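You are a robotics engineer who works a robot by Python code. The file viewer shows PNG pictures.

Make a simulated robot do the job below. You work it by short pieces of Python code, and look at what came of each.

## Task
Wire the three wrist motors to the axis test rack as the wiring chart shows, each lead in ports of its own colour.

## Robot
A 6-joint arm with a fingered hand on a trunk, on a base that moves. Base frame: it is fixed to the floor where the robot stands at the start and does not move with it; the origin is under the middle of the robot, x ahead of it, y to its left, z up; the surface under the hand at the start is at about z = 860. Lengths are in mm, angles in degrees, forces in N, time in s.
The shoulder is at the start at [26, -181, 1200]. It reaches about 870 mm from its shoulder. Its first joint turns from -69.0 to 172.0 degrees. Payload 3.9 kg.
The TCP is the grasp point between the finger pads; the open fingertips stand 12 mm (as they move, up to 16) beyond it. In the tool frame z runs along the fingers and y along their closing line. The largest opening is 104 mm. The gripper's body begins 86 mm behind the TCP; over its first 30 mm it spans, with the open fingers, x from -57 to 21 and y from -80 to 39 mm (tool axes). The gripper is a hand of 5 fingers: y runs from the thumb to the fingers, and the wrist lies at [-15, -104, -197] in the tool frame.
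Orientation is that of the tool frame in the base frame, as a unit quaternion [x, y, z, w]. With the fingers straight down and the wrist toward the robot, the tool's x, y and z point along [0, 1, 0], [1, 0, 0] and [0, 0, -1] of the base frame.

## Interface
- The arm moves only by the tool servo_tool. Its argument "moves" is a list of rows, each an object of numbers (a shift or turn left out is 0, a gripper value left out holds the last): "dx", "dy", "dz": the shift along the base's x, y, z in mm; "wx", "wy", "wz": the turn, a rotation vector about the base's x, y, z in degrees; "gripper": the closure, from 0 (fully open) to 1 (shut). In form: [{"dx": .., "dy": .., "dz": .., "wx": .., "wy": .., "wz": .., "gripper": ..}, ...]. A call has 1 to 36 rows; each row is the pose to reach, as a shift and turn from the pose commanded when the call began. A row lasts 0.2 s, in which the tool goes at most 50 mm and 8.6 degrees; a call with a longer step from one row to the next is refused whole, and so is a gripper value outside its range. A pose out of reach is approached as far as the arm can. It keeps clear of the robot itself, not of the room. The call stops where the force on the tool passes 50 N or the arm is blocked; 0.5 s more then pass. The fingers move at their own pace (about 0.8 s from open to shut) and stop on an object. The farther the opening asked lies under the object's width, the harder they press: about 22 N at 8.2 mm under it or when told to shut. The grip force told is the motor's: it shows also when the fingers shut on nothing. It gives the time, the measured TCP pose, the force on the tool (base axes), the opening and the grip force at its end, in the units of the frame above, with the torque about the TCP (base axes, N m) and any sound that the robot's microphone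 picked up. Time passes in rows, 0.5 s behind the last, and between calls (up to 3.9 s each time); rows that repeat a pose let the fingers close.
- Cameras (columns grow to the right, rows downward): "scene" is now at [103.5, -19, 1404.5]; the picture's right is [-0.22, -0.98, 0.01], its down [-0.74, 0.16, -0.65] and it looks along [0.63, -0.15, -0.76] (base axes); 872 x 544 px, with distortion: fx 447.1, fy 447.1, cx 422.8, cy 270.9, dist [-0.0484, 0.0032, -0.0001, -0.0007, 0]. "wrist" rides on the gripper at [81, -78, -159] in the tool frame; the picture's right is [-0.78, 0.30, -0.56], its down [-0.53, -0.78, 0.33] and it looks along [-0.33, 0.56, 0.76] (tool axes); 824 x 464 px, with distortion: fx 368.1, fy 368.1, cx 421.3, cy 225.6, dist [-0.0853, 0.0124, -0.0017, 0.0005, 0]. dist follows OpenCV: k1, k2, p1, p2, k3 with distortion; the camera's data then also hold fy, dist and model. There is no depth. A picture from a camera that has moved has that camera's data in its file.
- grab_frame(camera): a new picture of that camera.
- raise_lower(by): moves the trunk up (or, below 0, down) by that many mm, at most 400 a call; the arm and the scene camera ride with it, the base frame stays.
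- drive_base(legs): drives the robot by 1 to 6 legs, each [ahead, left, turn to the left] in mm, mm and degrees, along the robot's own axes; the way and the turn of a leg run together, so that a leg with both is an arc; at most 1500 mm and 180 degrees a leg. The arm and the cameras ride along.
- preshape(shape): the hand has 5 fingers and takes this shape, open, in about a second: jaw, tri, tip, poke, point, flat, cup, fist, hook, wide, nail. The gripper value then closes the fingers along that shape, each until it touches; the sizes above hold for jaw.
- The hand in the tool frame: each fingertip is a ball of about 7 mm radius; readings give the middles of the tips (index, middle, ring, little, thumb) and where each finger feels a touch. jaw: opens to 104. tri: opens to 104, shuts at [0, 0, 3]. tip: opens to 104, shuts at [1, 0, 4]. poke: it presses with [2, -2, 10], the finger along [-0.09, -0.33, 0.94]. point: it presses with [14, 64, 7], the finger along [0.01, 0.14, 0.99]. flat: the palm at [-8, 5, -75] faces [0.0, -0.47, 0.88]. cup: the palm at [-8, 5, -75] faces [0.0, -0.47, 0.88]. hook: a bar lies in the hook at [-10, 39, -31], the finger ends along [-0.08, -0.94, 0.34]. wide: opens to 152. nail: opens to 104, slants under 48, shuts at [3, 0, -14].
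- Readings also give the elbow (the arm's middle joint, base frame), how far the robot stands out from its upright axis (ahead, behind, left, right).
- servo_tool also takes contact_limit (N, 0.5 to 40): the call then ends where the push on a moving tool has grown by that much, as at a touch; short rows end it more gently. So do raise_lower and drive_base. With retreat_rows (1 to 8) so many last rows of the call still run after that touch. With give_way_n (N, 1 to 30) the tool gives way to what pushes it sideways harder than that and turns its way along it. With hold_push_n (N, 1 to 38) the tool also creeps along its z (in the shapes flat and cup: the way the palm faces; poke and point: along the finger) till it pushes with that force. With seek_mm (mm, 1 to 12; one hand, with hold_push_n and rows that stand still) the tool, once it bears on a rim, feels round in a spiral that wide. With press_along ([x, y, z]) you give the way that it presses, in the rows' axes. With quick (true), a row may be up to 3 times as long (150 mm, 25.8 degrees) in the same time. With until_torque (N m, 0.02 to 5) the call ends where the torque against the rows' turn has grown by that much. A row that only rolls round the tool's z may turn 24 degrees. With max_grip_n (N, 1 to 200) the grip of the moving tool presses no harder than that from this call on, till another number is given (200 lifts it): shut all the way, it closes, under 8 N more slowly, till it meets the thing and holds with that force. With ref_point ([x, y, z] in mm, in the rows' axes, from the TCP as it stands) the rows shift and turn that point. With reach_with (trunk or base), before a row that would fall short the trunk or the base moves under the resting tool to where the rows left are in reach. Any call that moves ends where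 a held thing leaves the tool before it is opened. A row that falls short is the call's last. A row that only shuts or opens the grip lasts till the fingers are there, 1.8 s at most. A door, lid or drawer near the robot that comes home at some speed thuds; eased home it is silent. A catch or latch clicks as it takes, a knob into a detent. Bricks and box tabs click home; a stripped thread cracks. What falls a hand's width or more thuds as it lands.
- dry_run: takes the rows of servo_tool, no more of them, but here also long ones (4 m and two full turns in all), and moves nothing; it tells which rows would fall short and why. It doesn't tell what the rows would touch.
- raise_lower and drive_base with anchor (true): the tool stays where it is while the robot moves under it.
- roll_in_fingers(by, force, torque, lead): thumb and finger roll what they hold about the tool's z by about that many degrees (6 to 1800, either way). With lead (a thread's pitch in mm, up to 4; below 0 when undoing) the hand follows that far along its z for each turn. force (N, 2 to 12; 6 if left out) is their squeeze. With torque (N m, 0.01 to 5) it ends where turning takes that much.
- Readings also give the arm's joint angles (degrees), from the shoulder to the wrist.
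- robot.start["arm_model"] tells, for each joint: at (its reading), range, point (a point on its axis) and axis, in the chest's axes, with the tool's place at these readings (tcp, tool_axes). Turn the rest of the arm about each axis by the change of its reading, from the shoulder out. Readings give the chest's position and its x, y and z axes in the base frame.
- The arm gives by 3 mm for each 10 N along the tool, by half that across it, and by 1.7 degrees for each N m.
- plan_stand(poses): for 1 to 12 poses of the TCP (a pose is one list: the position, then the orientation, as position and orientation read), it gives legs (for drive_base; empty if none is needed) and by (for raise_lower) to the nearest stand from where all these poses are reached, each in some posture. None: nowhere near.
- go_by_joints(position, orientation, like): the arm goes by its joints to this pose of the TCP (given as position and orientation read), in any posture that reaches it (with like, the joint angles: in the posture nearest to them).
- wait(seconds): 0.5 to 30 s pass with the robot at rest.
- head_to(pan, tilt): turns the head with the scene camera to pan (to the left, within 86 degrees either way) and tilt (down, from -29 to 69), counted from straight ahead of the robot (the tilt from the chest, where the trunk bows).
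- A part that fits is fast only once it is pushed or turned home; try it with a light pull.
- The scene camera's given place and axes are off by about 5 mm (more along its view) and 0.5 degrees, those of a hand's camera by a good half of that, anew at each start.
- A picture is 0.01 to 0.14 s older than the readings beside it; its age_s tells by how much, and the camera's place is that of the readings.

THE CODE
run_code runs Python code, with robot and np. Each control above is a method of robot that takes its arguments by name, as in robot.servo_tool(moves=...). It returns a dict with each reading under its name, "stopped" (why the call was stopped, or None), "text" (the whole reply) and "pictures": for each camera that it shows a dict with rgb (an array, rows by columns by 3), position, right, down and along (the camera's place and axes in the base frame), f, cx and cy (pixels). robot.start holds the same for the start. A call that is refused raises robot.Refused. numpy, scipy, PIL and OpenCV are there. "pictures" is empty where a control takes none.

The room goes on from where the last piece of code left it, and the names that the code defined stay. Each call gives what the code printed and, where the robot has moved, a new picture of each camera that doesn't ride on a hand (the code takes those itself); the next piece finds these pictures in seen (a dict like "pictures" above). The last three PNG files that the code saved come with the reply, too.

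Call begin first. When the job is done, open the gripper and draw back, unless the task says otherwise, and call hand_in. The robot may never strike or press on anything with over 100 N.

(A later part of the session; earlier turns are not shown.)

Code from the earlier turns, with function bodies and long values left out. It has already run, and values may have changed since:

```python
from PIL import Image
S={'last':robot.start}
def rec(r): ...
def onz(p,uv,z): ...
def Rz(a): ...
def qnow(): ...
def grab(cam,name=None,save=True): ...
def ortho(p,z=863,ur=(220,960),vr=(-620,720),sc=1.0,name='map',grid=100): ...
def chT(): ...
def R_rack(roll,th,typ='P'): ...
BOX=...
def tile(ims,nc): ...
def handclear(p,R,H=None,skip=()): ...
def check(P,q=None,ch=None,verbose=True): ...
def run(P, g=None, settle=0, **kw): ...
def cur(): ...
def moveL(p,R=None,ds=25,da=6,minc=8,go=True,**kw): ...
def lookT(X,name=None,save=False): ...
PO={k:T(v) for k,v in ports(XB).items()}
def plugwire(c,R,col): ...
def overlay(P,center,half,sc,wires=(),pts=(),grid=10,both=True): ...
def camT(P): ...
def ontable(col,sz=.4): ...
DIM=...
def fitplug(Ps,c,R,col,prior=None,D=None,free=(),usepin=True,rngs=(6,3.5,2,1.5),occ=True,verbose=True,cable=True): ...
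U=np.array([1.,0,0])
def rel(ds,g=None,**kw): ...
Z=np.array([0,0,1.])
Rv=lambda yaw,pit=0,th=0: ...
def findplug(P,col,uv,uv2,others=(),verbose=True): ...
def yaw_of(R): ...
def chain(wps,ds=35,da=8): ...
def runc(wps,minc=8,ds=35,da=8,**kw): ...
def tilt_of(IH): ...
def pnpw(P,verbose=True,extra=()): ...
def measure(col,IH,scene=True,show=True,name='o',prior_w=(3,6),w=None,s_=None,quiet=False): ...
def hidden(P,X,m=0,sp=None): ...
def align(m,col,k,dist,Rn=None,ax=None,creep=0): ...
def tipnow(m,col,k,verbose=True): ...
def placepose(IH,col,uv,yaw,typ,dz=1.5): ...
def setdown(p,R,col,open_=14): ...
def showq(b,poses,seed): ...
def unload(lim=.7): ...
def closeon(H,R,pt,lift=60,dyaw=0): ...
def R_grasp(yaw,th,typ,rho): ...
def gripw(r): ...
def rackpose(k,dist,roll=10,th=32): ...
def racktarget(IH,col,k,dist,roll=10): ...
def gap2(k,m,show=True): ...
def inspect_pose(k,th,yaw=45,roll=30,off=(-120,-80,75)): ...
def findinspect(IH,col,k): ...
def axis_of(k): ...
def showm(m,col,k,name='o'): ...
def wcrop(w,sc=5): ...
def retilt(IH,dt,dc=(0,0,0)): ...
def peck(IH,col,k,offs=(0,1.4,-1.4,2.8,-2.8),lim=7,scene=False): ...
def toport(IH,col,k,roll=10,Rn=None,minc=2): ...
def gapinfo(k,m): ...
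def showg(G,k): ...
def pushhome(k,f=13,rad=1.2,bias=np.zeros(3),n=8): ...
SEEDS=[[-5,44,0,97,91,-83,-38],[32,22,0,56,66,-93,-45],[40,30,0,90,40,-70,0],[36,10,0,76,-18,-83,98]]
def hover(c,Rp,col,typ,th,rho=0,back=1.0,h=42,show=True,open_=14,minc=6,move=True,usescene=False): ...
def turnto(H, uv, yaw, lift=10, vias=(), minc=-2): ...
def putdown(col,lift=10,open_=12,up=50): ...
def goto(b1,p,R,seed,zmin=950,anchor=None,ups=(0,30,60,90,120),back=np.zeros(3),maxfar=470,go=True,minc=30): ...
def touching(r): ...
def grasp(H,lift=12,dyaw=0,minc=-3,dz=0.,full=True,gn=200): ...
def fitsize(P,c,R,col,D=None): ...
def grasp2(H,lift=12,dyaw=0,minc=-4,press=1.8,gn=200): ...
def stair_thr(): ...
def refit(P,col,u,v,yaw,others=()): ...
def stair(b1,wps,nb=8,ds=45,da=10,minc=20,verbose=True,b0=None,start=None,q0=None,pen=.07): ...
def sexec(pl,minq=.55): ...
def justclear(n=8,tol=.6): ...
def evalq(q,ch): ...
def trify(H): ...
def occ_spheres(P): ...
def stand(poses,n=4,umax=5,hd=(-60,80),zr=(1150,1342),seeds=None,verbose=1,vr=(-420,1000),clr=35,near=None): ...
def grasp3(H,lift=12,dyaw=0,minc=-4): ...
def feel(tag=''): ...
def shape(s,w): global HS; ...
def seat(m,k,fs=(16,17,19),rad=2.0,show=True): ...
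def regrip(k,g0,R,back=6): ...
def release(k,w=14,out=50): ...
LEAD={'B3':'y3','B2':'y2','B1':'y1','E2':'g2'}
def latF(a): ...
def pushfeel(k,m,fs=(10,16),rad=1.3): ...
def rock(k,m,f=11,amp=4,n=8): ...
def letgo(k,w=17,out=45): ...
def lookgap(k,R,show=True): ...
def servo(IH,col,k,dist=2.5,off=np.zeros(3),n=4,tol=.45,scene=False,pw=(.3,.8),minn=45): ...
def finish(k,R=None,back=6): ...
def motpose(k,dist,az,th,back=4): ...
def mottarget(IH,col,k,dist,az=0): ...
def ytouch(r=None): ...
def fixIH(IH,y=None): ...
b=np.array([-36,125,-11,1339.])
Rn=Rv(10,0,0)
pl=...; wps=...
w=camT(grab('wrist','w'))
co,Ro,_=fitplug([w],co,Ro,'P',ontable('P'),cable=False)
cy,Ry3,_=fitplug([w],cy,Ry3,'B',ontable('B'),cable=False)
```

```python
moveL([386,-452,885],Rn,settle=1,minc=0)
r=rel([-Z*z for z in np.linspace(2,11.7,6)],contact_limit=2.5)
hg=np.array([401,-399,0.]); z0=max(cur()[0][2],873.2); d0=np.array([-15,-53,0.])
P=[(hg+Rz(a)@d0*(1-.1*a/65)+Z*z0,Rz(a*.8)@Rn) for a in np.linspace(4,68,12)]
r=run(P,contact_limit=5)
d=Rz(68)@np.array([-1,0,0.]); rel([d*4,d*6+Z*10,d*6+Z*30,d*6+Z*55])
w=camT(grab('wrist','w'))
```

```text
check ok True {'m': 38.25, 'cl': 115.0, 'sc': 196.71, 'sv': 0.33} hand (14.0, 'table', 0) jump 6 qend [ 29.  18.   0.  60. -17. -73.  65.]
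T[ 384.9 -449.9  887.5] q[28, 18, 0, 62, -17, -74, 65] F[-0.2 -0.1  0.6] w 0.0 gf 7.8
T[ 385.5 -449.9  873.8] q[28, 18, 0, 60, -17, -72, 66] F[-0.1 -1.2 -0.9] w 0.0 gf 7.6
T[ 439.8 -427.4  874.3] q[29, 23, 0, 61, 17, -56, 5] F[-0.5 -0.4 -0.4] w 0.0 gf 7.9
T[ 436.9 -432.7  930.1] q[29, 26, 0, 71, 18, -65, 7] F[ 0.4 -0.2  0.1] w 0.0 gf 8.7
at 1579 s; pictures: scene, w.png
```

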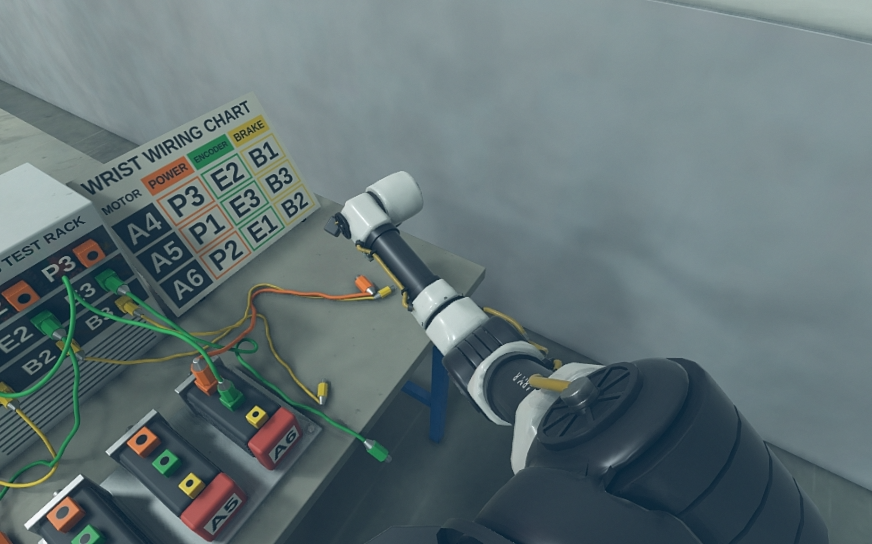

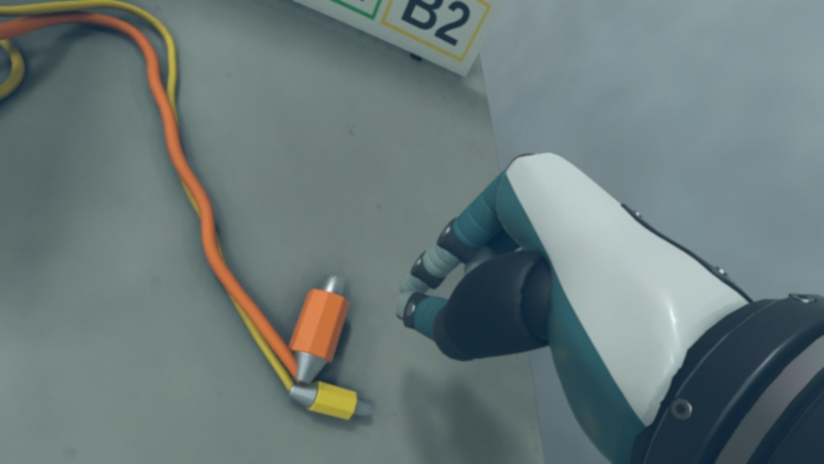

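```python
co,Ro=findplug(w,'P',(321,326),(335,283)) if False else (None,None)
X=onz(w,(321,326),872.3); X2=onz(w,(335,283),872.3); print(X,X2)
d=X2-X; co,Ro,_=fitplug([w],X,Rz(np.degrees(np.arctan2(d[1],d[0]))),'P',ontable('P',.03),cable=False)
w0=grab('wrist','w',False)
ortho(w0,868,(340,520),(-490,-310),5,'map',grid=20)
```

```text
[ 425.93 -402.8   872.3 ] [ 452.28 -411.47  872.3 ]
  fit P [ 426.2 -401.7  872.3] axis [ 0.95 -0.32  0.01] yaw 341.5 n [181] mad 0.37 sd [0.06 0.05 0.05 0.31 0.19]
at 1579 s; pictures: map.png
```

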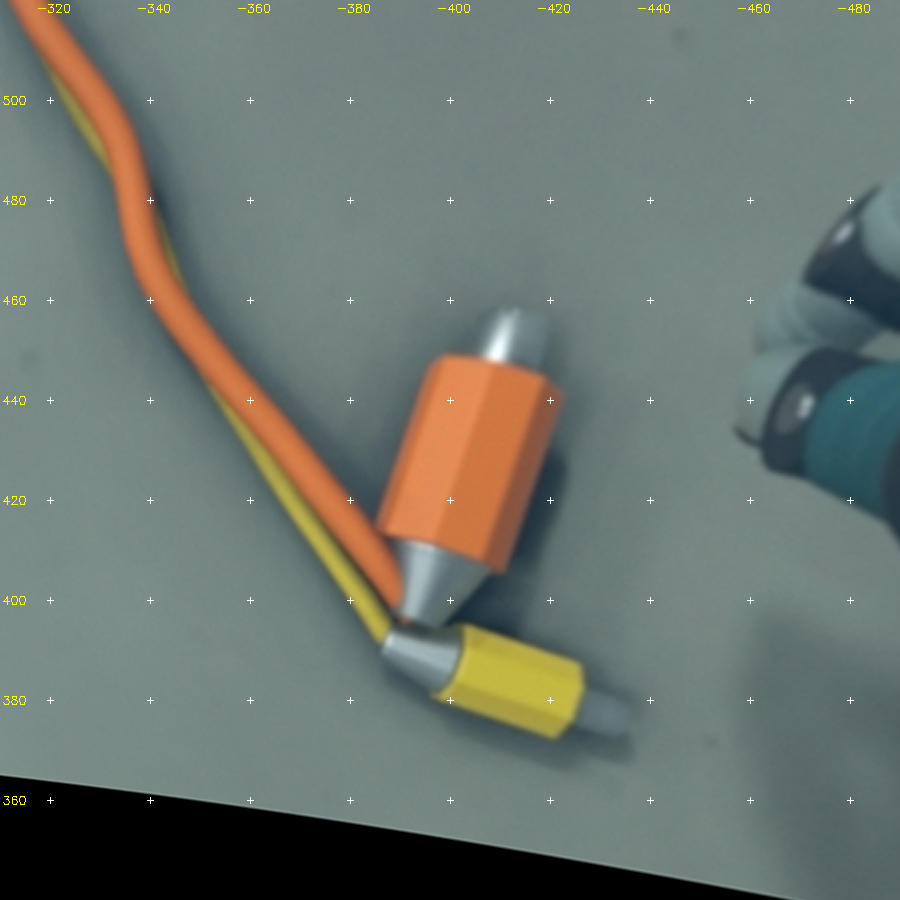

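```python
r=rel([Z*0]*3,g=.5,max_grip_n=200); shape('tri',36)
runc([(np.array([428,-400,940.]),R_grasp(-18,18,'P',0))])
H=hover(co,Ro,'P','P',18,back=5,open_=12)
```

```text
T[ 437.  -433.   930.1] q[29, 26, 0, 71, 18, -65, 7] F[ 0.9 -0.8 -0.3] w 51.7 gf 0.0 mF[ 0.1 -0.3  0.2]
T[ 437.  -432.9  930.1] q[29, 26, 0, 71, 18, -65, 7] F[-0.6  0.1  0.2] w 35.0 gf 0.0 mF[-0.1  0.1  0.2]
check ok True {'m': 31.32, 'cl': 111.19, 'sc': 174.47, 'sv': 0.37} hand (58.5, 'table', 45) jump 10 qend [ 31.  10.   0.  67. -30. -84.  99.]
T[ 425.9 -398.8  940.5] q[30, 10, 0, 68, -30, -84, 98] F[0.2 0.4 0.7] w 35.6 gf 0.1
check ok True {'m': 29.35, 'cl': 90.1, 'sc': 168.81, 'sv': 0.36} hand (43.9, 'table', 45) jump 3 qend [ 30.   8.   0.  63. -32. -81. 102.]
T[ 431.7 -382.6  918.7] q[30, 8, 0, 65, -32, -82, 101] F[ 0.5 -0.1 -0.2] w 35.6 gf 0.1 mF[ 0.2  0.2 -0.4]
  fit P [ 426.5 -400.8  872.3] axis [ 0.95 -0.32  0.01] yaw 341.3 n [170] mad 0.31 sd [0.08 0.05 0.03 0.45 0.24]
  cam-cmd [-0.   1.9 -0.3] shift [0.3 0.9 0. ]
at 1589 s; pictures: scene, o.png
```

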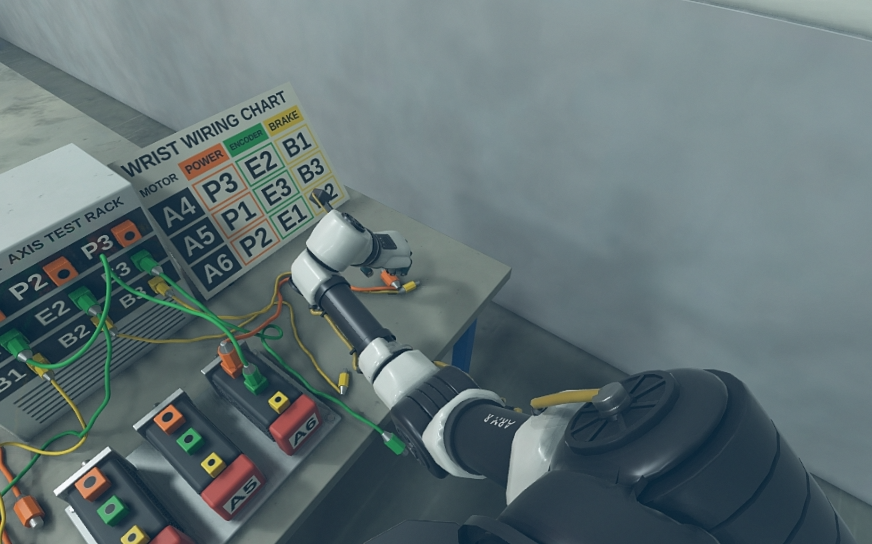

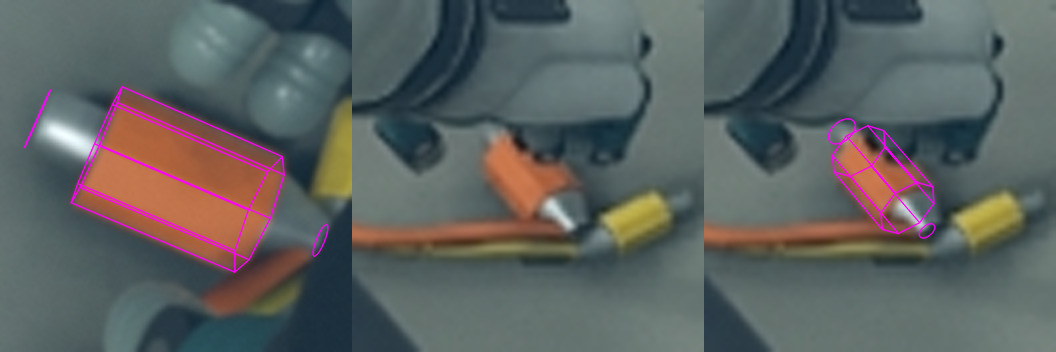

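```python
H['back']=4
IH0=grasp3(H,dyaw=-8); print(H['ok'])
m=measure('P',fixIH(IH0),scene=False,prior_w=(.3,30))
```

```text
check ok True {'m': 30.41, 'cl': 82.82, 'sc': 173.35, 'sv': 0.3} hand (6.8, 'table', 45) jump 5 qend [ 33.   8.   0.  52. -34. -78. 113.]
T[ 420.8 -400.2  881.3] q[32, 8, 0, 54, -33, -80, 112] F[-0.1  0.1  0.5] w 35.6 gf 0.0
T[ 420.8 -398.5  876. ] q[32, 8, 0, 52, -33, -79, 113] F[-0.7 -0.6  1.9] w 31.8 gf 0.1
  STOPPED: stopped in row 7: the force on the tool changed by as much as was asked; the commanded pos t:-m---
    [None, [-11.9, 22.0, 12.6], None, None, None]
  clear at 875.9 (touch 876.4)
T[ 420.7 -398.2  875.4] q[32, 8, 0, 53, -33, -79, 113] F[ 0.8 -0.4  0.2] w 15.6 gf 21.5 t:im--T mF[0.2 0.1 0.2]
T[ 421.3 -399.4  888.3] q[32, 8, 0, 55, -33, -81, 111] F[ 0.8  0.1 -0.7] w 15.3 gf 22.3 t:im--T mF[ 0.1  0.2 -0.3]
  IH [ 3.9 -0.3  4.3] touch widths [23.3 23.1 23.3 24.1] [[8.8, 10.0, 3.7], [-8.7, 11.2, 3.6], None, None, [0.9, -14.1, 1.9]]
True
  y touch -1.6 [ 3.9 -0.3  4.3] -> [ 5.2 -1.6  1.6]
  pnp holes 0 edges 0 [0. 0. 0.] sd [1. 1. 1.]
  in hand c [ 5.2 -2.6  2.5] tilt 15.3 skew -5.7 | tip [ 456.4 -410.6  888.9] axis [ 0.93 -0.36  0.04] | true-cmd [-0.1 -0.2  0.2] [157]
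at 1599 s; pictures: scene, o.png
```

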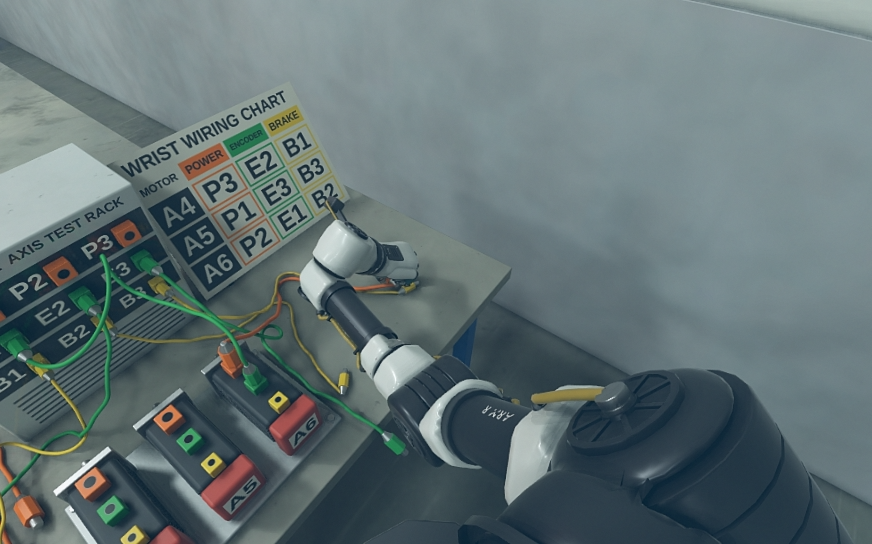

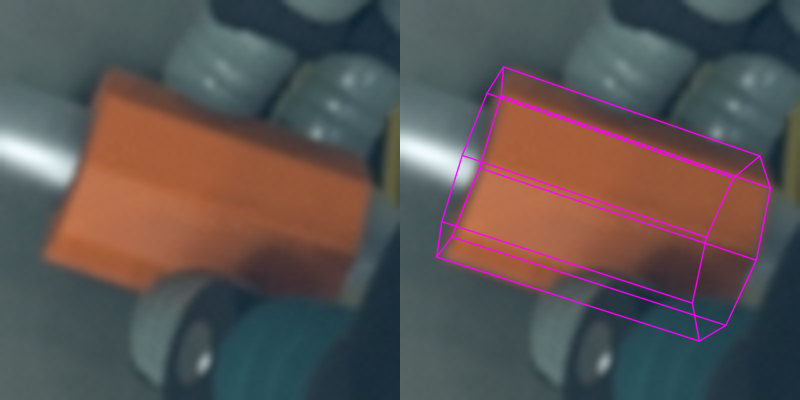

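```python
IH=m['IH']
pr,Rr=racktarget(IH,'P','P2',45,5); pr2,Rr2=racktarget(IH,'P','P2',-12,5)
b,qs,cost=stand([(pr,Rr),(pr2,Rr2),(pr+Z*60,Rr)],n=3,zr=1339,near=[-12,505,12],seeds=[qnow(),SEEDS[3]])
print(handclear(pr2,Rr2))
wps=[(np.array([425,-395,980.]),cur()[1]),(np.array([480,-280,1110.]),R_rack(5,18)),(np.array([550,-60,1190.]),Rr),(pr+Z*50,Rr)]
pl=stair(b,wps)
```

```text
cost 3.5 base [ -17.  495.   -3. 1339.]
       [53, 13, 0, 61, -23, -97, 82] m 18 cl 110 sc 262 sv 0.33 det -1.4
       [68, 11, 0, 33, -27, -84, 88] m 31 cl 69 sc 289 sv 0.17 det -1.0
       [59, 13, 0, 61, -24, -102, 79] m 13 cl 151 sc 275 sv 0.33 det -1.4
(9.6, 'rackports', 0)
  stair quality 1.00 hand 45 [('a', 7), ('b', [-22.0, 403.0, -5.0]), ('a', 4), ('b', [-17.0, 495.0, -3.0]), ('a', 6)] qend [  58.   13.    0.   61.  -24. -101.   79.]
at 1599 s; pictures: none, as the robot has not moved
```

```python
for roll in (0,10):
  pr,Rr=racktarget(IH,'P','P2',30,roll); pr2,Rr2=racktarget(IH,'P','P2',-12,roll)
  for bb in ([0,460,0],[0,420,0],[0,480,8],[5,400,-5]):
    print(roll,bb); showq(bb+[1339],[(pr,Rr),(pr2,Rr2)],qs[0])
```

```text
0 [0, 460, 0]
   True [  48.   12.    0.   69.  -29. -100.   83.] {'m': 14.81, 'cl': 90.79, 'sc': 242.34, 'sv': 0.38, 'det': -1.49}
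   True [ 56.  10.   0.  53. -31. -93.  87.] {'m': 21.95, 'cl': 61.73, 'sc': 264.75, 'sv': 0.3, 'det': -1.45}
0 [0, 420, 0]
   True [  47.    7.    0.   71.  -33. -102.   84.] {'m': 12.62, 'cl': 91.19, 'sc': 230.29, 'sv': 0.4, 'det': -1.52}
   True [ 55.   6.   0.  56. -34. -96.  88.] {'m': 19.07, 'cl': 62.32, 'sc': 254.13, 'sv': 0.32, 'det': -1.52}
0 [0, 480, 8]
   True [  41.   26.    0.   77.  -18. -105.   87.] {'m': 10.08, 'cl': 92.8, 'sc': 255.43, 'sv': 0.36, 'det': -1.22}
   True [ 49.  23.   0.  62. -22. -98.  87.] {'m': 17.36, 'cl': 61.81, 'sc': 273.71, 'sv': 0.32, 'det': -1.34}
0 [5, 400, -5]
   True [  49.   -2.    0.   68.  -39. -100.   84.] {'m': 14.8, 'cl': 91.0, 'sc': 225.12, 'sv': 0.4, 'det': -1.59}
   True [ 57.  -2.   0.  52. -39. -94.  89.] {'m': 20.77, 'cl': 62.75, 'sc': 249.81, 'sv': 0.3, 'det': -1.52}
10 [0, 460, 0]
   True [  50.   15.    0.   69.  -17. -104.   85.] {'m': 10.51, 'cl': 105.84, 'sc': 256.05, 'sv': 0.36, 'det': -1.39}
   True [ 59.  13.   0.  52. -20. -96.  86.] {'m': 18.71, 'cl': 71.57, 'sc': 276.82, 'sv': 0.27, 'det': -1.35}
10 [0, 420, 0]
   True [  49.   11.    0.   72.  -21. -107.   86.] {'m': 7.92, 'cl': 105.85, 'sc': 242.64, 'sv': 0.39, 'det': -1.43}
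   True [  57.    9.    0.   56.  -22. -100.   88.] {'m': 15.44, 'cl': 71.57, 'sc': 265.02, 'sv': 0.31, 'det': -1.44}
10 [0, 480, 8]
   True [  43.   30.    0.   77.   -5. -108.   89.] {'m': 6.59, 'cl': 105.83, 'sc': 270.99, 'sv': 0.32, 'det': -1.1}
   True [  52.   26.    0.   61.  -10. -101.   87.] {'m': 14.26, 'cl': 71.57, 'sc': 287.43, 'sv': 0.29, 'det': -1.23}
10 [5, 400, -5]
   True [  51.    2.    0.   69.  -27. -105.   85.] {'m': 9.84, 'cl': 105.83, 'sc': 235.72, 'sv': 0.39, 'det': -1.53}
   True [ 59.   1.   0.  52. -27. -98.  89.] {'m': 17.11, 'cl': 71.57, 'sc': 259.15, 'sv': 0.29, 'det': -1.46}
at 1599 s; pictures: none, as the robot has not moved
```

```python
b=np.array([-5,478,0,1339.]); pr,Rr=racktarget(IH,'P','P2',40,4)
r=runc([(np.array([425,-395,960.]),cur()[1])],contact_limit=4); assert not r['stopped']
wps=[(np.array([480,-280,1110.]),R_rack(5,18)),(np.array([560,-60,1180.]),Rr),(pr+Z*45,Rr)]
pl=stair(b,wps); sexec(pl)
m=measure('P',IH,scene=False,prior_w=(.3,30)); Image.fromarray(m['w']['rgb']).save('w.png'); s=lookT(PO['P2']-U*100-Z*80,'s')
```

```text
check ok True {'m': 24.35, 'cl': 95.41, 'sc': 179.73, 'sv': 0.33} hand (38.3, 'table', 45) jump 4 qend [ 34.   9.   0.  65. -32. -91. 104.]
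T[ 425.8 -395.4  959.9] q[34, 9, 0, 66, -32, -91, 104] F[ 0.5 -1.2 -0.4] w 14.9 gf 21.7 t:im--T
  stair quality 0.83 hand 67 [('a', 5), ('b', [-9.0, 434.0, -1.0]), ('a', 2), ('b', [-5.0, 478.0, 0.0]), ('a', 7)] qend [  53.   16.    0.   70.  -23. -106.   80.]
T[ 480.1 -280.1 1110.8] q[42, -2, 0, 86, -31, -103, 73] F[-0.   1.1 -1. ] w 14.9 gf 22.1 t:im--T
T[ 507.  -204.6 1133.8] q[48, 38, 0, 66, 1, -92, 73] F[-0.3  0.3 -1.1] w 14.1 gf 21.7 t:im--T
T[ 574.9   25.4 1150.8] q[52, 15, 0, 73, -23, -107, 80] F[ 0.  -0.8 -1.6] w 12.9 gf 22.2 t:im--T
  pnp holes 3 edges 130 [1.  1.4 0.7] sd [0.34 0.27 0.24]
  in hand c [ 5.2 -2.5  3.5] tilt 16.0 skew -2.9 | tip [ 612.2   25.9 1147.5] axis [ 1.   -0.04 -0.01] | true-cmd [-0.7 -1.1 -0.4] [175]
at 1619 s; pictures: scene, o.png, w.png
```

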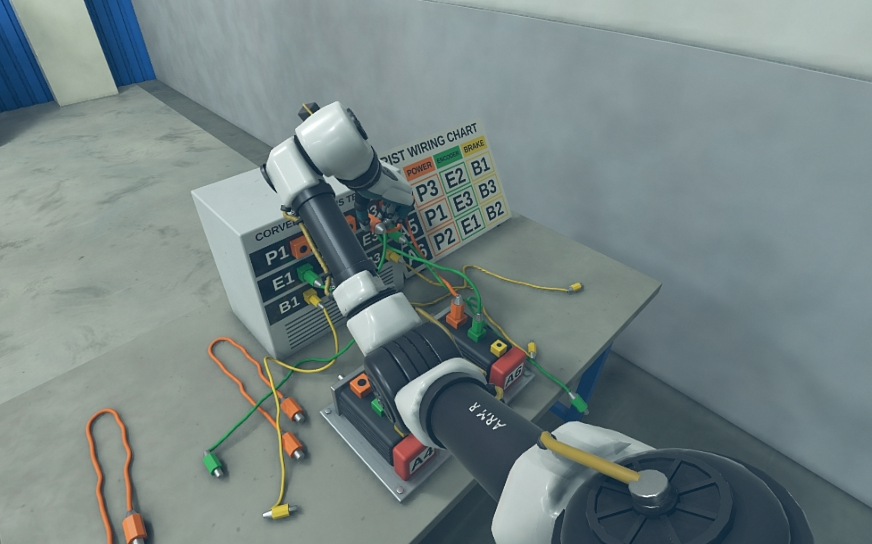

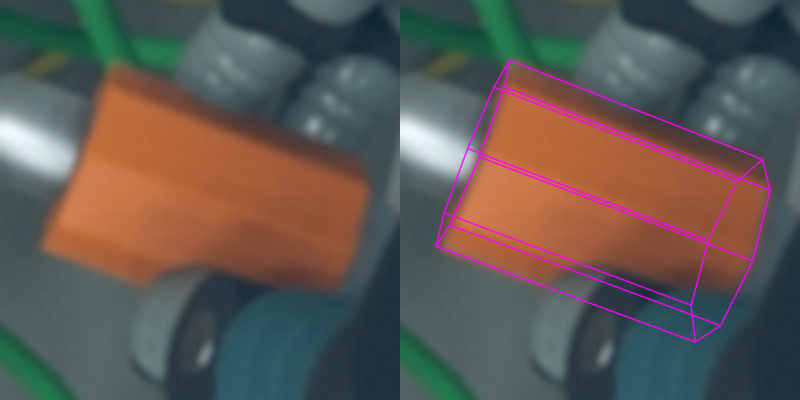

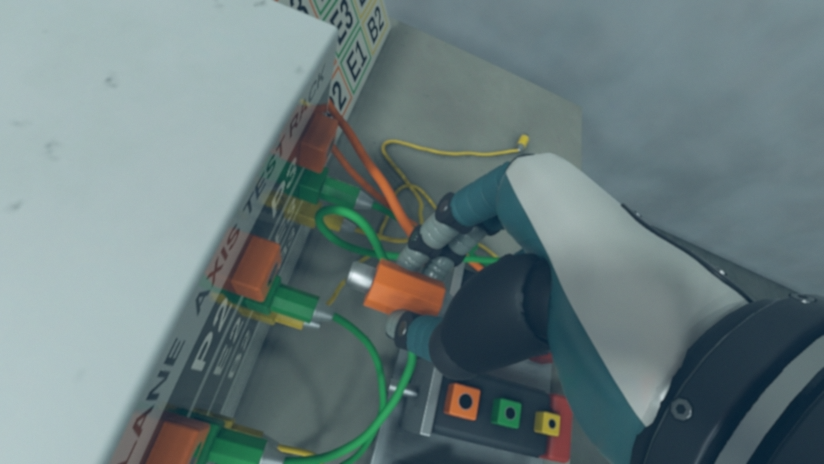

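```python
IH=fixIH(m['IH'],y=ytouch(rec(robot.wait(seconds=.5)))-.25); m['IH']=IH
p,R=align(m,'P','P2',25); moveL(p,R,minc=3,settle=1,ds=15,contact_limit=5)
m=measure('P',IH,scene=True,prior_w=(.5,3))
p,R=align(m,'P','P2',5); moveL(p,R,minc=3,settle=1,ds=12,contact_limit=5)
m=servo(m['IH'],'P','P2',dist=3,pw=(.15,.3)); showm(m,'P','P2','o1')
```

```text
y touch -2.4 [ 5.2 -2.5  3.5] -> [ 5.1 -2.4  3.6]
check ok True {'m': 9.88, 'cl': 98.98, 'sc': 252.33, 'sv': 0.37} hand (39.8, 'E2plug', 45) jump 2 qend [  49.   15.    0.   68.  -22. -100.   82.]
T[ 590.6   27.3 1105.8] q[49, 15, 0, 69, -22, -100, 82] F[-0.5  0.1 -1. ] w 12.3 gf 22.0 t:im--T
  pnp holes 2 edges 122 [0.4 0.9 1.7] sd [0.29 0.21 0.18]
  in hand c [ 5.2 -2.4  3.9] tilt 15.1 skew -4.0 | tip [ 627.4   30.2 1104. ] axis [1.   0.01 0.01] | true-cmd [-1.2  0.4 -0.7] [155, 24]
check ok True {'m': 16.86, 'cl': 83.01, 'sc': 258.68, 'sv': 0.32} hand (25.0, 'rackports', 0) jump 5 qend [ 54.  14.   0.  59. -24. -96.  83.]
T[ 611.2   25.  1106.6] q[54, 14, 0, 61, -24, -97, 83] F[-0.1 -0.9 -0.2] w 12.3 gf 21.9 t:im--T
   err [-2.1 -2.  -0.7] axis [ 1. -0.  0.] [160] dv 0.3
   err [-0.4 -0.1 -0.2] axis [ 1. -0.  0.] [179] dv 0.3
at 1624 s; pictures: scene, o.png, o1.png
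```

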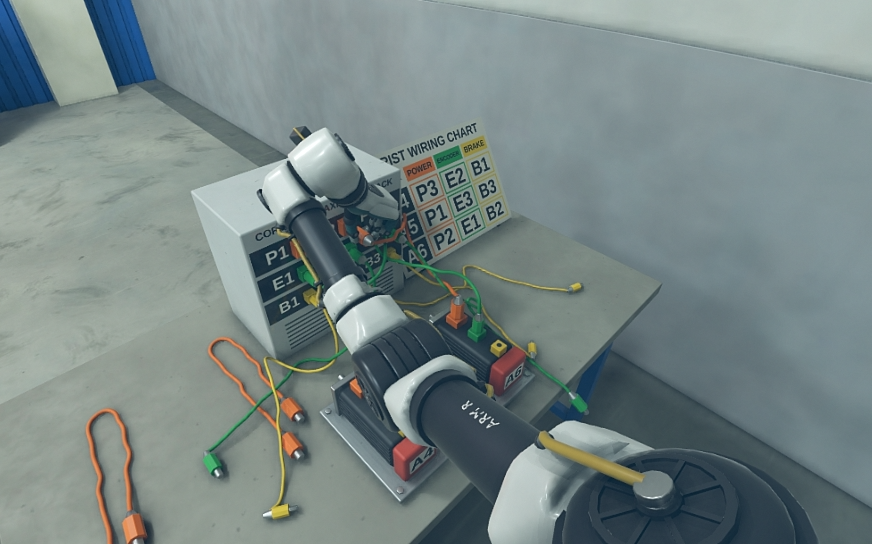

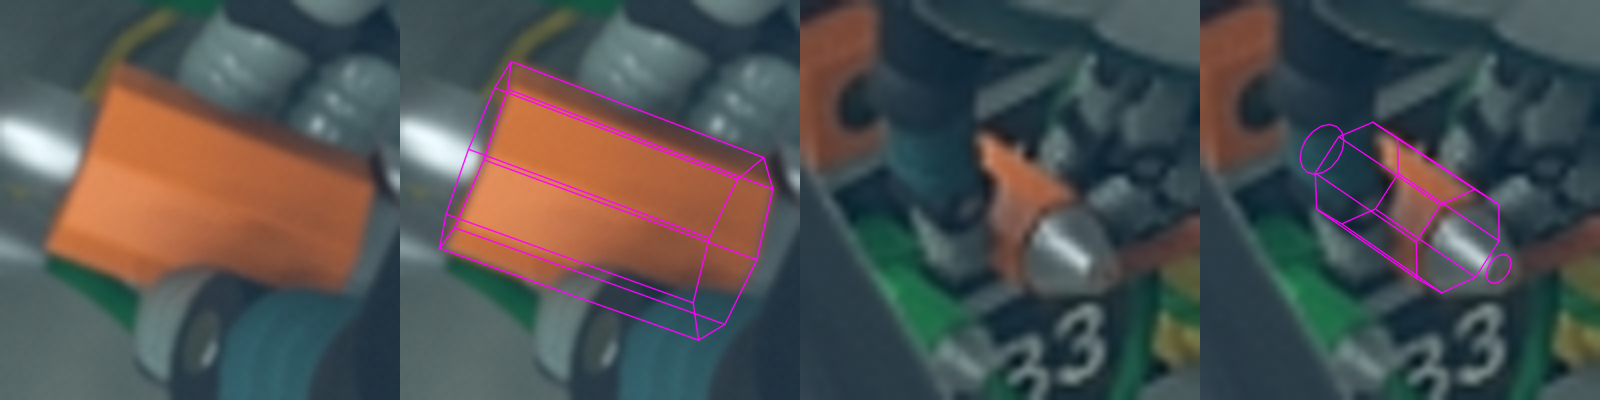

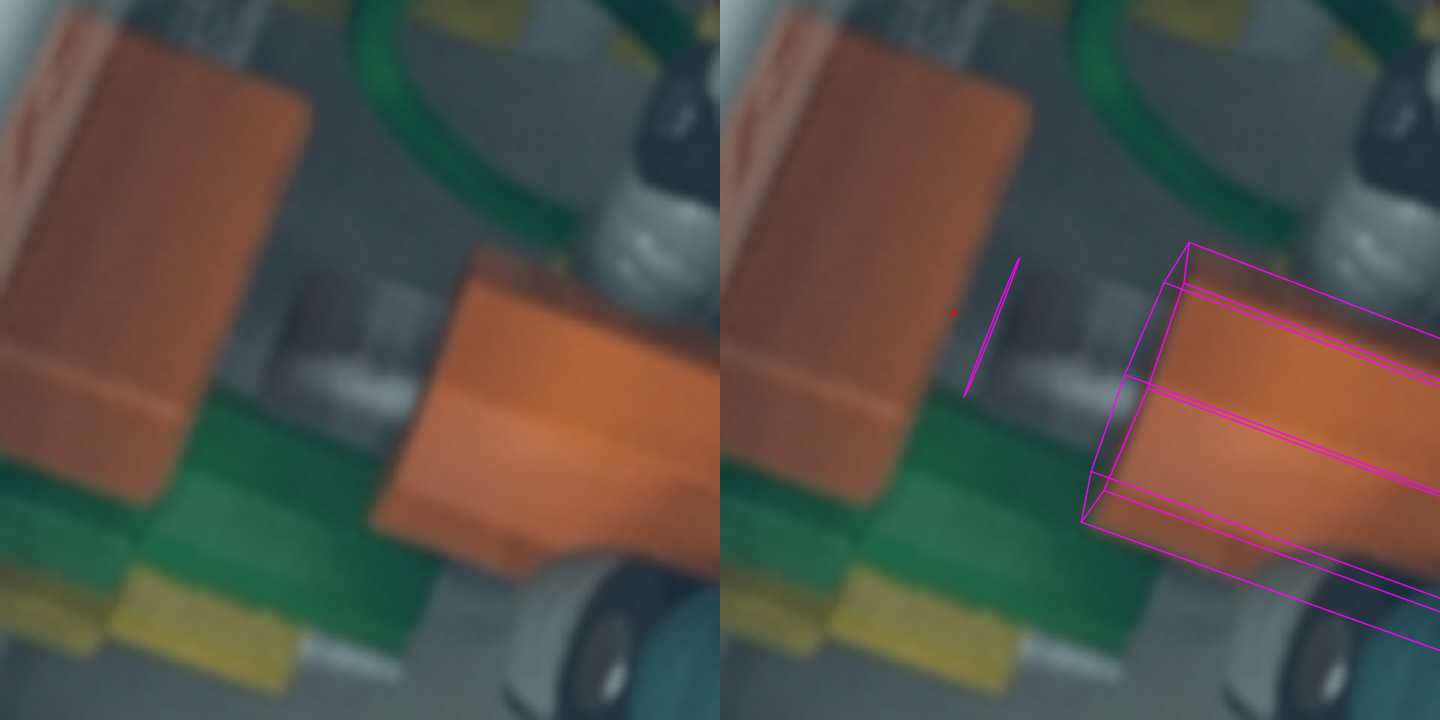

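```python
DIM['P']['lp']=11.5
IH=m['IH']
m,ok=peck(IH,'P','P2',offs=(0,1.4,-1.4,2.8,-2.8)); print(ok)
if ok: r=rock('P2',m)
G=gapinfo('P2',m); showg(G,'P2')
```

```text
err [-2.3 -0.1  0. ] axis [ 1.   -0.    0.01] [176] dv 0.2
   err [-0.2  0.9 -0.6] axis [ 1.   -0.    0.01] [177] dv 0.3
   err [-0.1 -0.4  0.4] axis [ 1.   -0.    0.01] [179] dv 0.3
   err [-0.1 -0.4  0.4] axis [ 1.   -0.    0.01] [178] dv 0.4
   err [-0.2 -0.4 -0.7] axis [ 1.   -0.    0.01] [178] dv 0.5
T[ 618.5   26.4 1105.6] q[56, 13, 0, 57, -24, -96, 83] F[-2.6 -1.1 -0.2] w 12.8 gf 21.7
  STOPPED: stopped in row 7: the force on the tool changed by as much as was asked; the commanded pos t:im--T
  tip-port [ 1.   0.  -0.8]
  PECK 0 depth 1.0 []
T[ 615.4   26.4 1106.2] q[55, 13, 0, 58, -24, -96, 83] F[ 0.8 -0.2 -0.9] w 12.7 gf 22.3 t:im--T
   err [-0.1 -0.8 -2.4] axis [ 1.   -0.02  0.  ] [181] dv 0.7
   err [-1.2 -0.1 -0.8] axis [ 1.   -0.02 -0.  ] [173] dv 0.7
   err [0.9 0.3 0.6] axis [ 1.   -0.01  0.01] [175] dv 1.3
   err [0.8 0.2 0.6] axis [ 1.   -0.01  0.02] [177] dv 1.4
   err [0.8 0.4 0.1] axis [ 1.   -0.01  0.01] [174] dv 1.2
T[ 617.6   26.2 1108.2] q[56, 13, 0, 56, -24, -96, 83] F[-4.7  0.9  0.3] w 12.6 gf 22.0
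  STOPPED: stopped in row 7: the force on the tool changed by as much as was asked; the commanded pos t:im--T
  tip-port [ 0.4 -0.   1.5]
  PECK 1.4 depth 0.4 []
T[ 617.   26. 1106.] q[55, 13, 0, 58, -24, -96, 83] F[ 0.8 -0.5  0.1] w 12.6 gf 21.8 t:im--T
   err [1.7 0.7 0.6] axis [ 1.   -0.02 -0.01] [178] dv 0.6
   err [-0.2  0.1  1. ] axis [ 1.   -0.01  0.  ] [178] dv 0.7
   err [-0.2  0.1  0.8] axis [ 1.   -0.01  0.  ] [176] dv 0.6
   err [ 0.3 -0.9  0.9] axis [ 1.   -0.05  0.01] [177] dv 1.0
   err [ 0.4 -1.  -0.3] axis [ 1.   -0.05  0.01] [171] dv 1.4
T[ 617.5   26.3 1105. ] q[56, 13, 0, 57, -24, -96, 83] F[-4.2 -0.6 -1. ] w 12.2 gf 21.3
  STOPPED: stopped in row 7: the force on the tool changed by as much as was asked; the commanded pos t:im--T
  tip-port [ 0.4 -1.3 -1. ]
  PECK -1.4 depth 0.4 []
T[ 615.9   28.  1104.5] q[55, 13, 0, 58, -24, -96, 83] F[-0.4 -0.2 -0.1] w 12.1 gf 22.2 t:im--T
   err [ 1.4 -1.  -4.9] axis [ 1.   -0.05  0.01] [176] dv 1.3
   err [-1.  -1.1 -1.2] axis [ 1.   -0.04  0.01] [172] dv 0.8
   err [-0.4 -0.4 -0.6] axis [ 1.   -0.04  0.01] [181] dv 0.8
   err [-0.4 -0.3 -0.5] axis [ 1.   -0.04  0.01] [177] dv 0.9
   err [-1.3  0.4  0.1] axis [ 1.   -0.04  0.01] [175] dv 0.9
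T[ 625.    27.6 1111. ] q[58, 13, 0, 54, -25, -95, 84] F[-3.3 -0.8  1.2] w 11.8 gf 21.9 t:im--T
  tip-port [7.  0.8 4.1]
  PECK 2.8 depth 7.0 []
True
T[ 628.1   27.  1110.9] q[58, 12, 0, 52, -25, -94, 84] F[-10.8  -1.5   0.2] w 11.8 gf 22.0 t:im--T
  depth by hand 10.7 [] [9.3, 14.2, 5.0] [-1.7, -17.9, 3.4]
  gap 2.8 axis [1.   0.03 0.03] body off [0.  1.  4.3] in hand [ 3.9 -2.8  2.5] [117]
at 1645 s; pictures: scene, o.png
```

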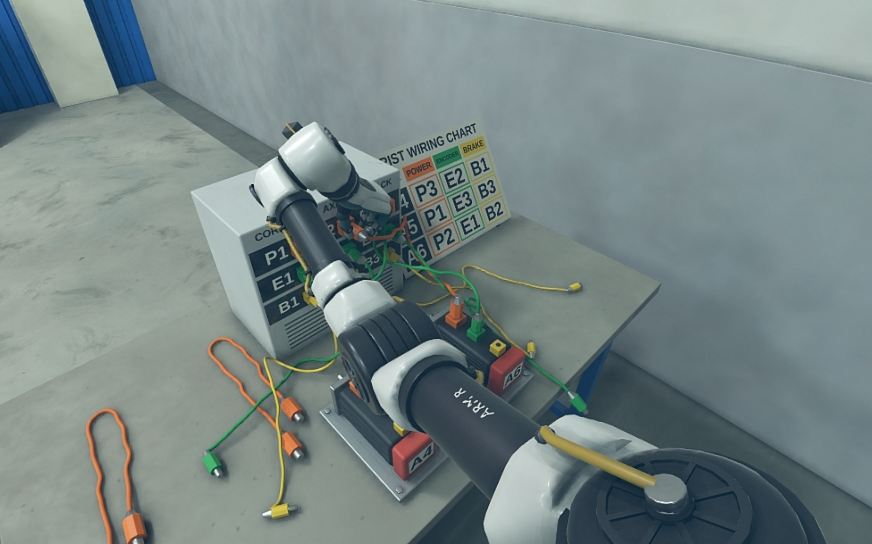

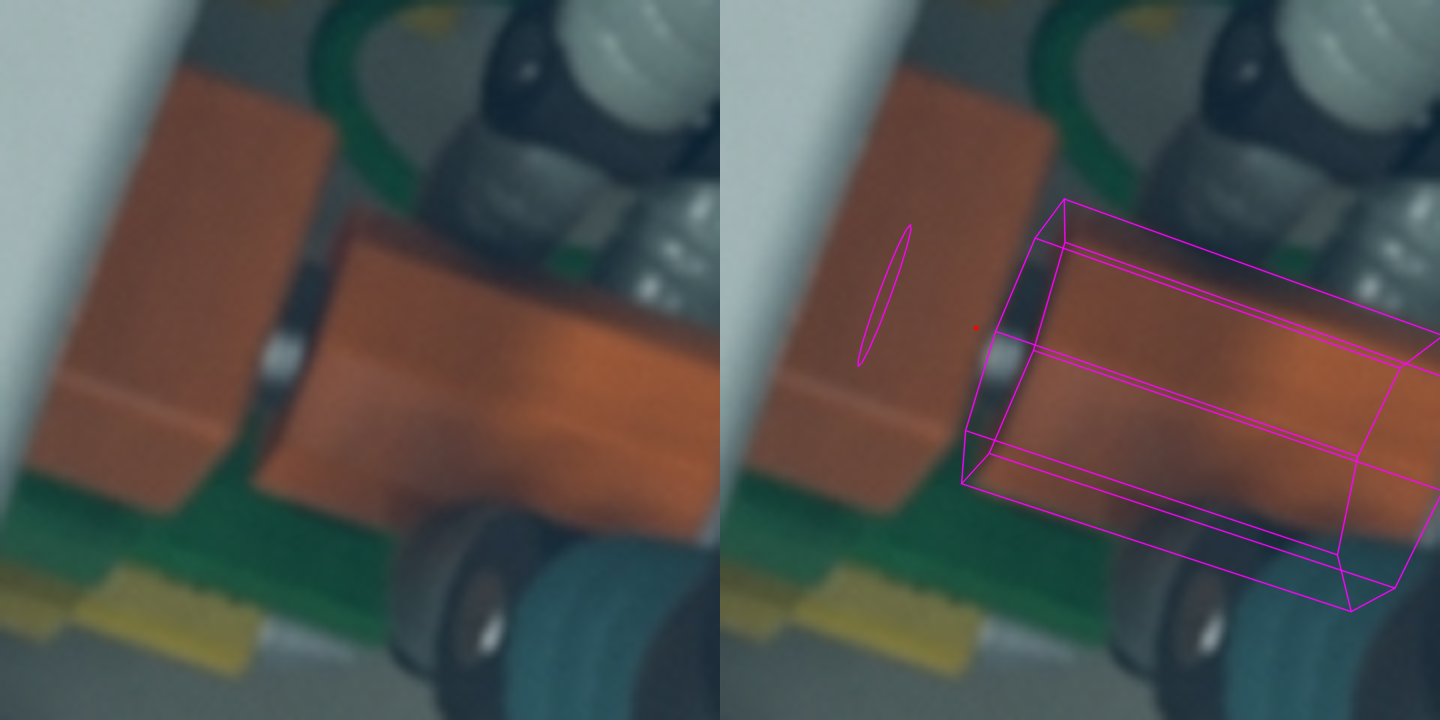

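```python
sn=pushfeel('P2',m,fs=(16,17)); G=gapinfo('P2',m); showg(G,'P2')
```

```text
T[ 631.5   26.4 1109.8] q[60, 12, 0, 49, -26, -92, 85] F[-13.7  -1.5  -0.6] w 11.8 gf 22.0 t:im--T
  heard: snap
   ['heard: snap']
  depth by hand 14.1 thumb [0.2, -17.7, 3.1]
  gap -0.6 axis [ 1.    0.01 -0.01] body off [0.  0.9 2.7] in hand [ 3.2 -2.6  3.2] [77]
at 1648 s; pictures: scene, o.png
```

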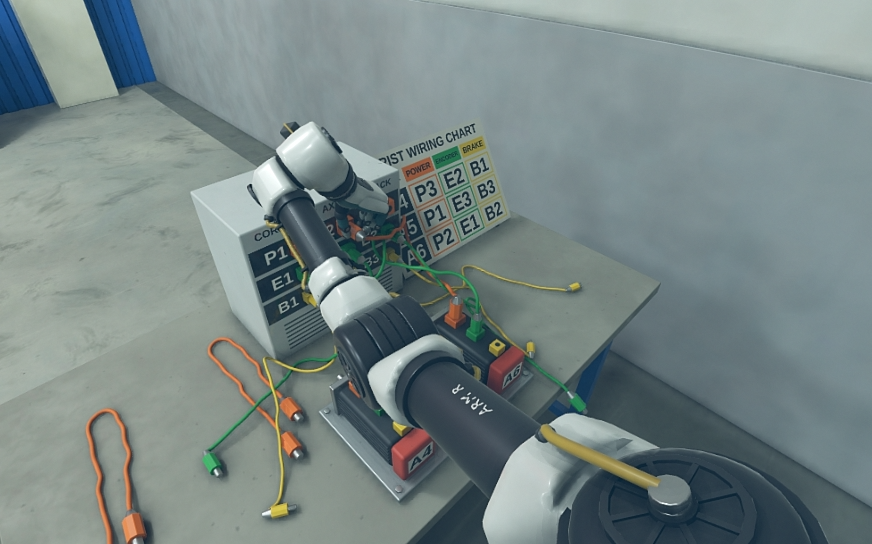

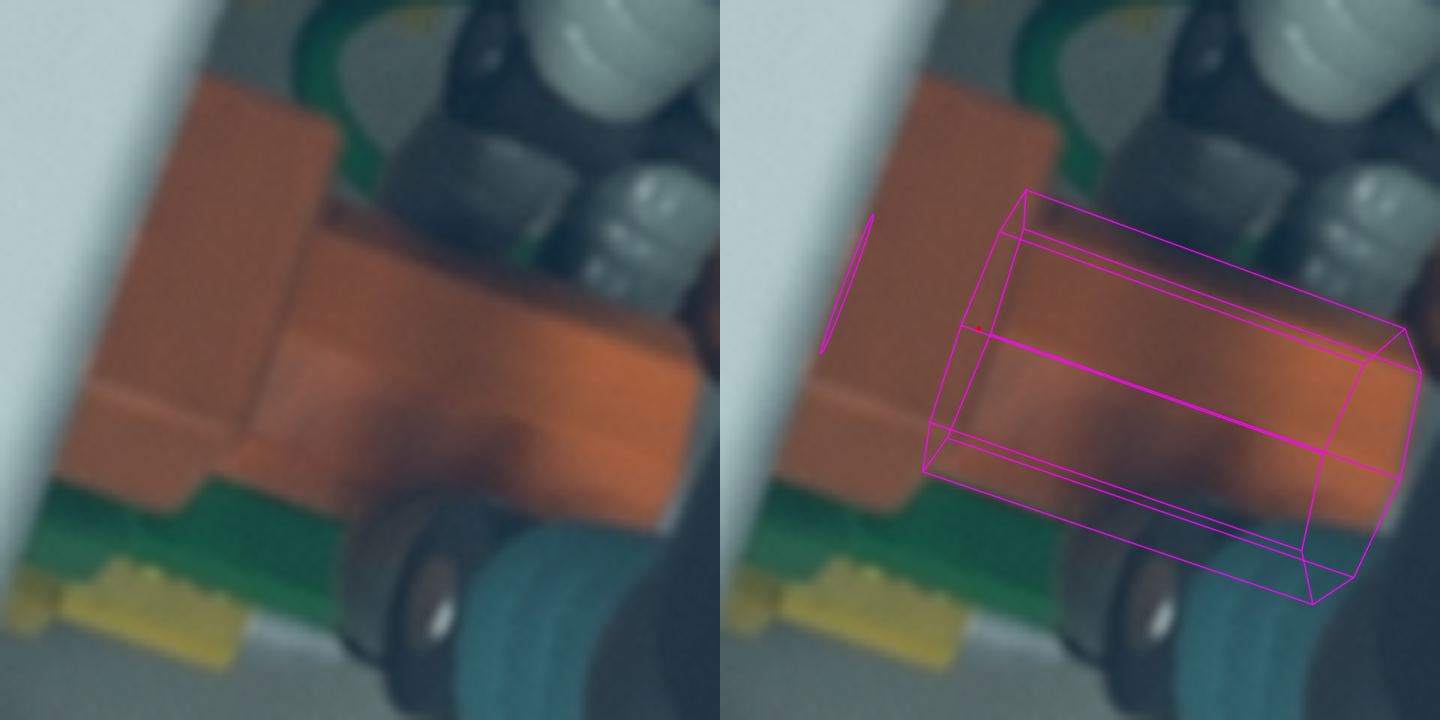

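```python
LEAD['P2']='o3'
release('P2')
r=runc([(np.array([560,20,1190.]),R_rack(0,10))],contact_limit=6)
w=grab('wrist','w'); s=lookT(PO['P2']-U*100-Z*80,'s')
```

```text
T[ 631.2   26.3 1109.9] q[59, 12, 0, 50, -26, -93, 84] F[-9.8 -1.   1.3] w 11.1 gf 22.5 t:im--T
T[ 631.5   27.  1109.4] q[58, 12, 0, 52, -25, -93, 84] F[-6.7 -1.4  0. ] w 11.1 gf 21.7 t:im--T
T[ 631.8   27.1 1108.9] q[58, 13, 0, 52, -25, -94, 84] F[-0.3  0.7  1.1] w 37.3 gf 0.0 mF[-1.1  0.4 -0. ]
T[ 588.    24.9 1157.4] q[55, 15, 0, 69, -24, -105, 78] F[-0.2 -0.5 -0.1] w 37.0 gf 0.0
   []
check ok True {'m': 5.24, 'cl': 151.5, 'sc': 265.36, 'sv': 0.38} hand (49.8, 'P2plug', 0) jump 5 qend [  56.   16.    0.   73.  -27. -110.   68.]
T[ 560.4   21.4 1190.8] q[56, 16, 0, 74, -27, -110, 67] F[0.6 0.1 0.3] w 37.0 gf 0.0
at 1658 s; pictures: scene, w.png
```

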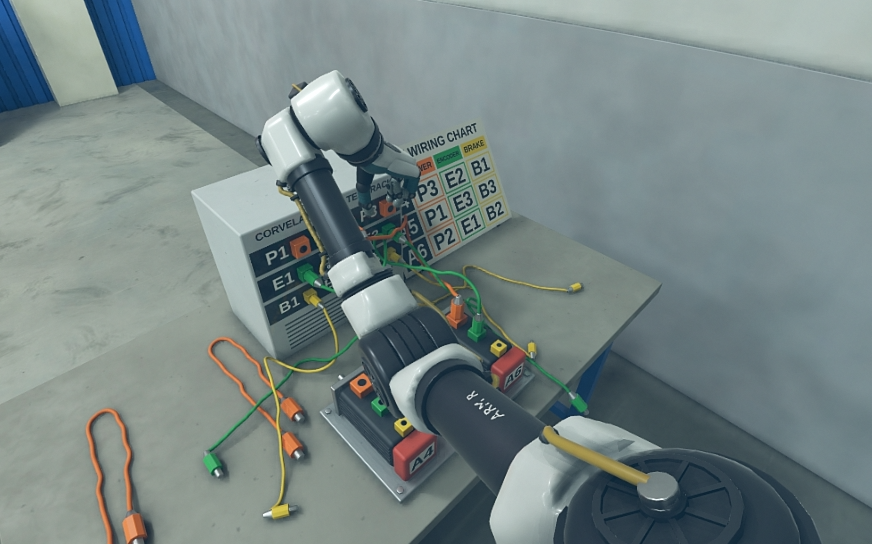

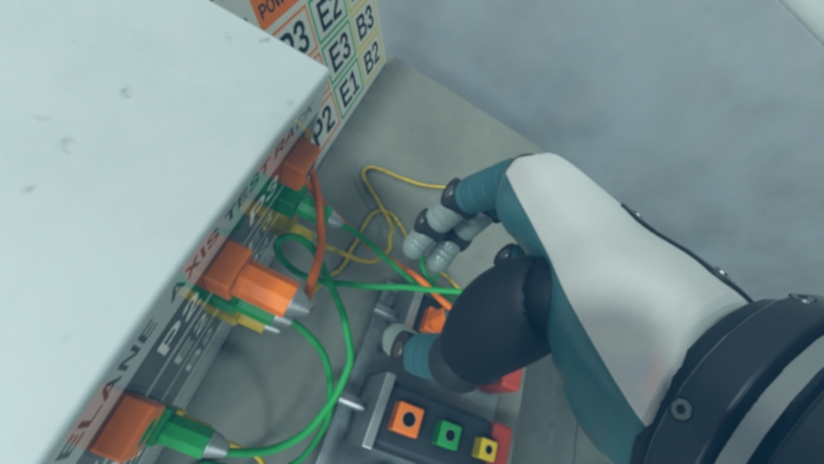

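```python
s=lookT(np.array([520,480,870.]),'s')
ortho(s,868,(300,820),(180,700),2,'map')
c1,R1=refit(s,'P',470,583,175)
Rg=R_grasp(yaw_of(R1),18,'P',0); pg=np.r_[c1[:2],876]
b,qs,cost=stand([(pg,Rg),(pg+Z*80,Rg)],n=4,zr=1339,near=[-20,501,49])
sv=dict(BOX)
for k in ('PA4','EA4','BA4','PA5','EA5'):
    p=PO[k]; BOX[k+'plug']=([p[0]-12,p[1]-12,p[2]],[p[0]+12,p[1]+12,p[2]+70])
for k,bb in (('P1',[-5,578,0]),('P3',[-5,378,0])):
    print(k); showq(bb+[1339],[racktarget(IH,'P',k,30,4),racktarget(IH,'P',k,-12,4)],qnow())
BOX.clear(); BOX.update(sv)
```

```text
fit P [468.9 582.6 872.3] axis [-0.99  0.08 -0.06] yaw 175.2 n [63] mad 0.14 sd [0.38 0.13 0.4  1.06 0.59]
  cost 0.1 base [ -39.  513.   41. 1339.]
       [11, 30, 0, 90, 67, -83, -36] m 32 cl 95 sc 194 sv 0.36 det -1.1
       [12, 37, 0, 101, 73, -87, -25] m 28 cl 99 sc 216 sv 0.33 det -0.9
P1
   True [ 50.  15.   0.  67. -22. -99.  82.] {'m': 15.68, 'cl': 104.57, 'sc': 256.39, 'sv': 0.36, 'det': -1.43}
   True [ 59.  13.   0.  49. -25. -91.  85.] {'m': 23.83, 'cl': 69.71, 'sc': 277.28, 'sv': 0.27, 'det': -1.34}
P3
   True [ 50.  15.   0.  66. -22. -99.  82.] {'m': 15.69, 'cl': 82.13, 'sc': 256.42, 'sv': 0.36, 'det': -1.43}
   True [ 59.  13.   0.  49. -25. -91.  85.] {'m': 23.84, 'cl': 69.67, 'sc': 277.3, 'sv': 0.27, 'det': -1.34}
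at 1660 s; pictures: scene, map.png
```

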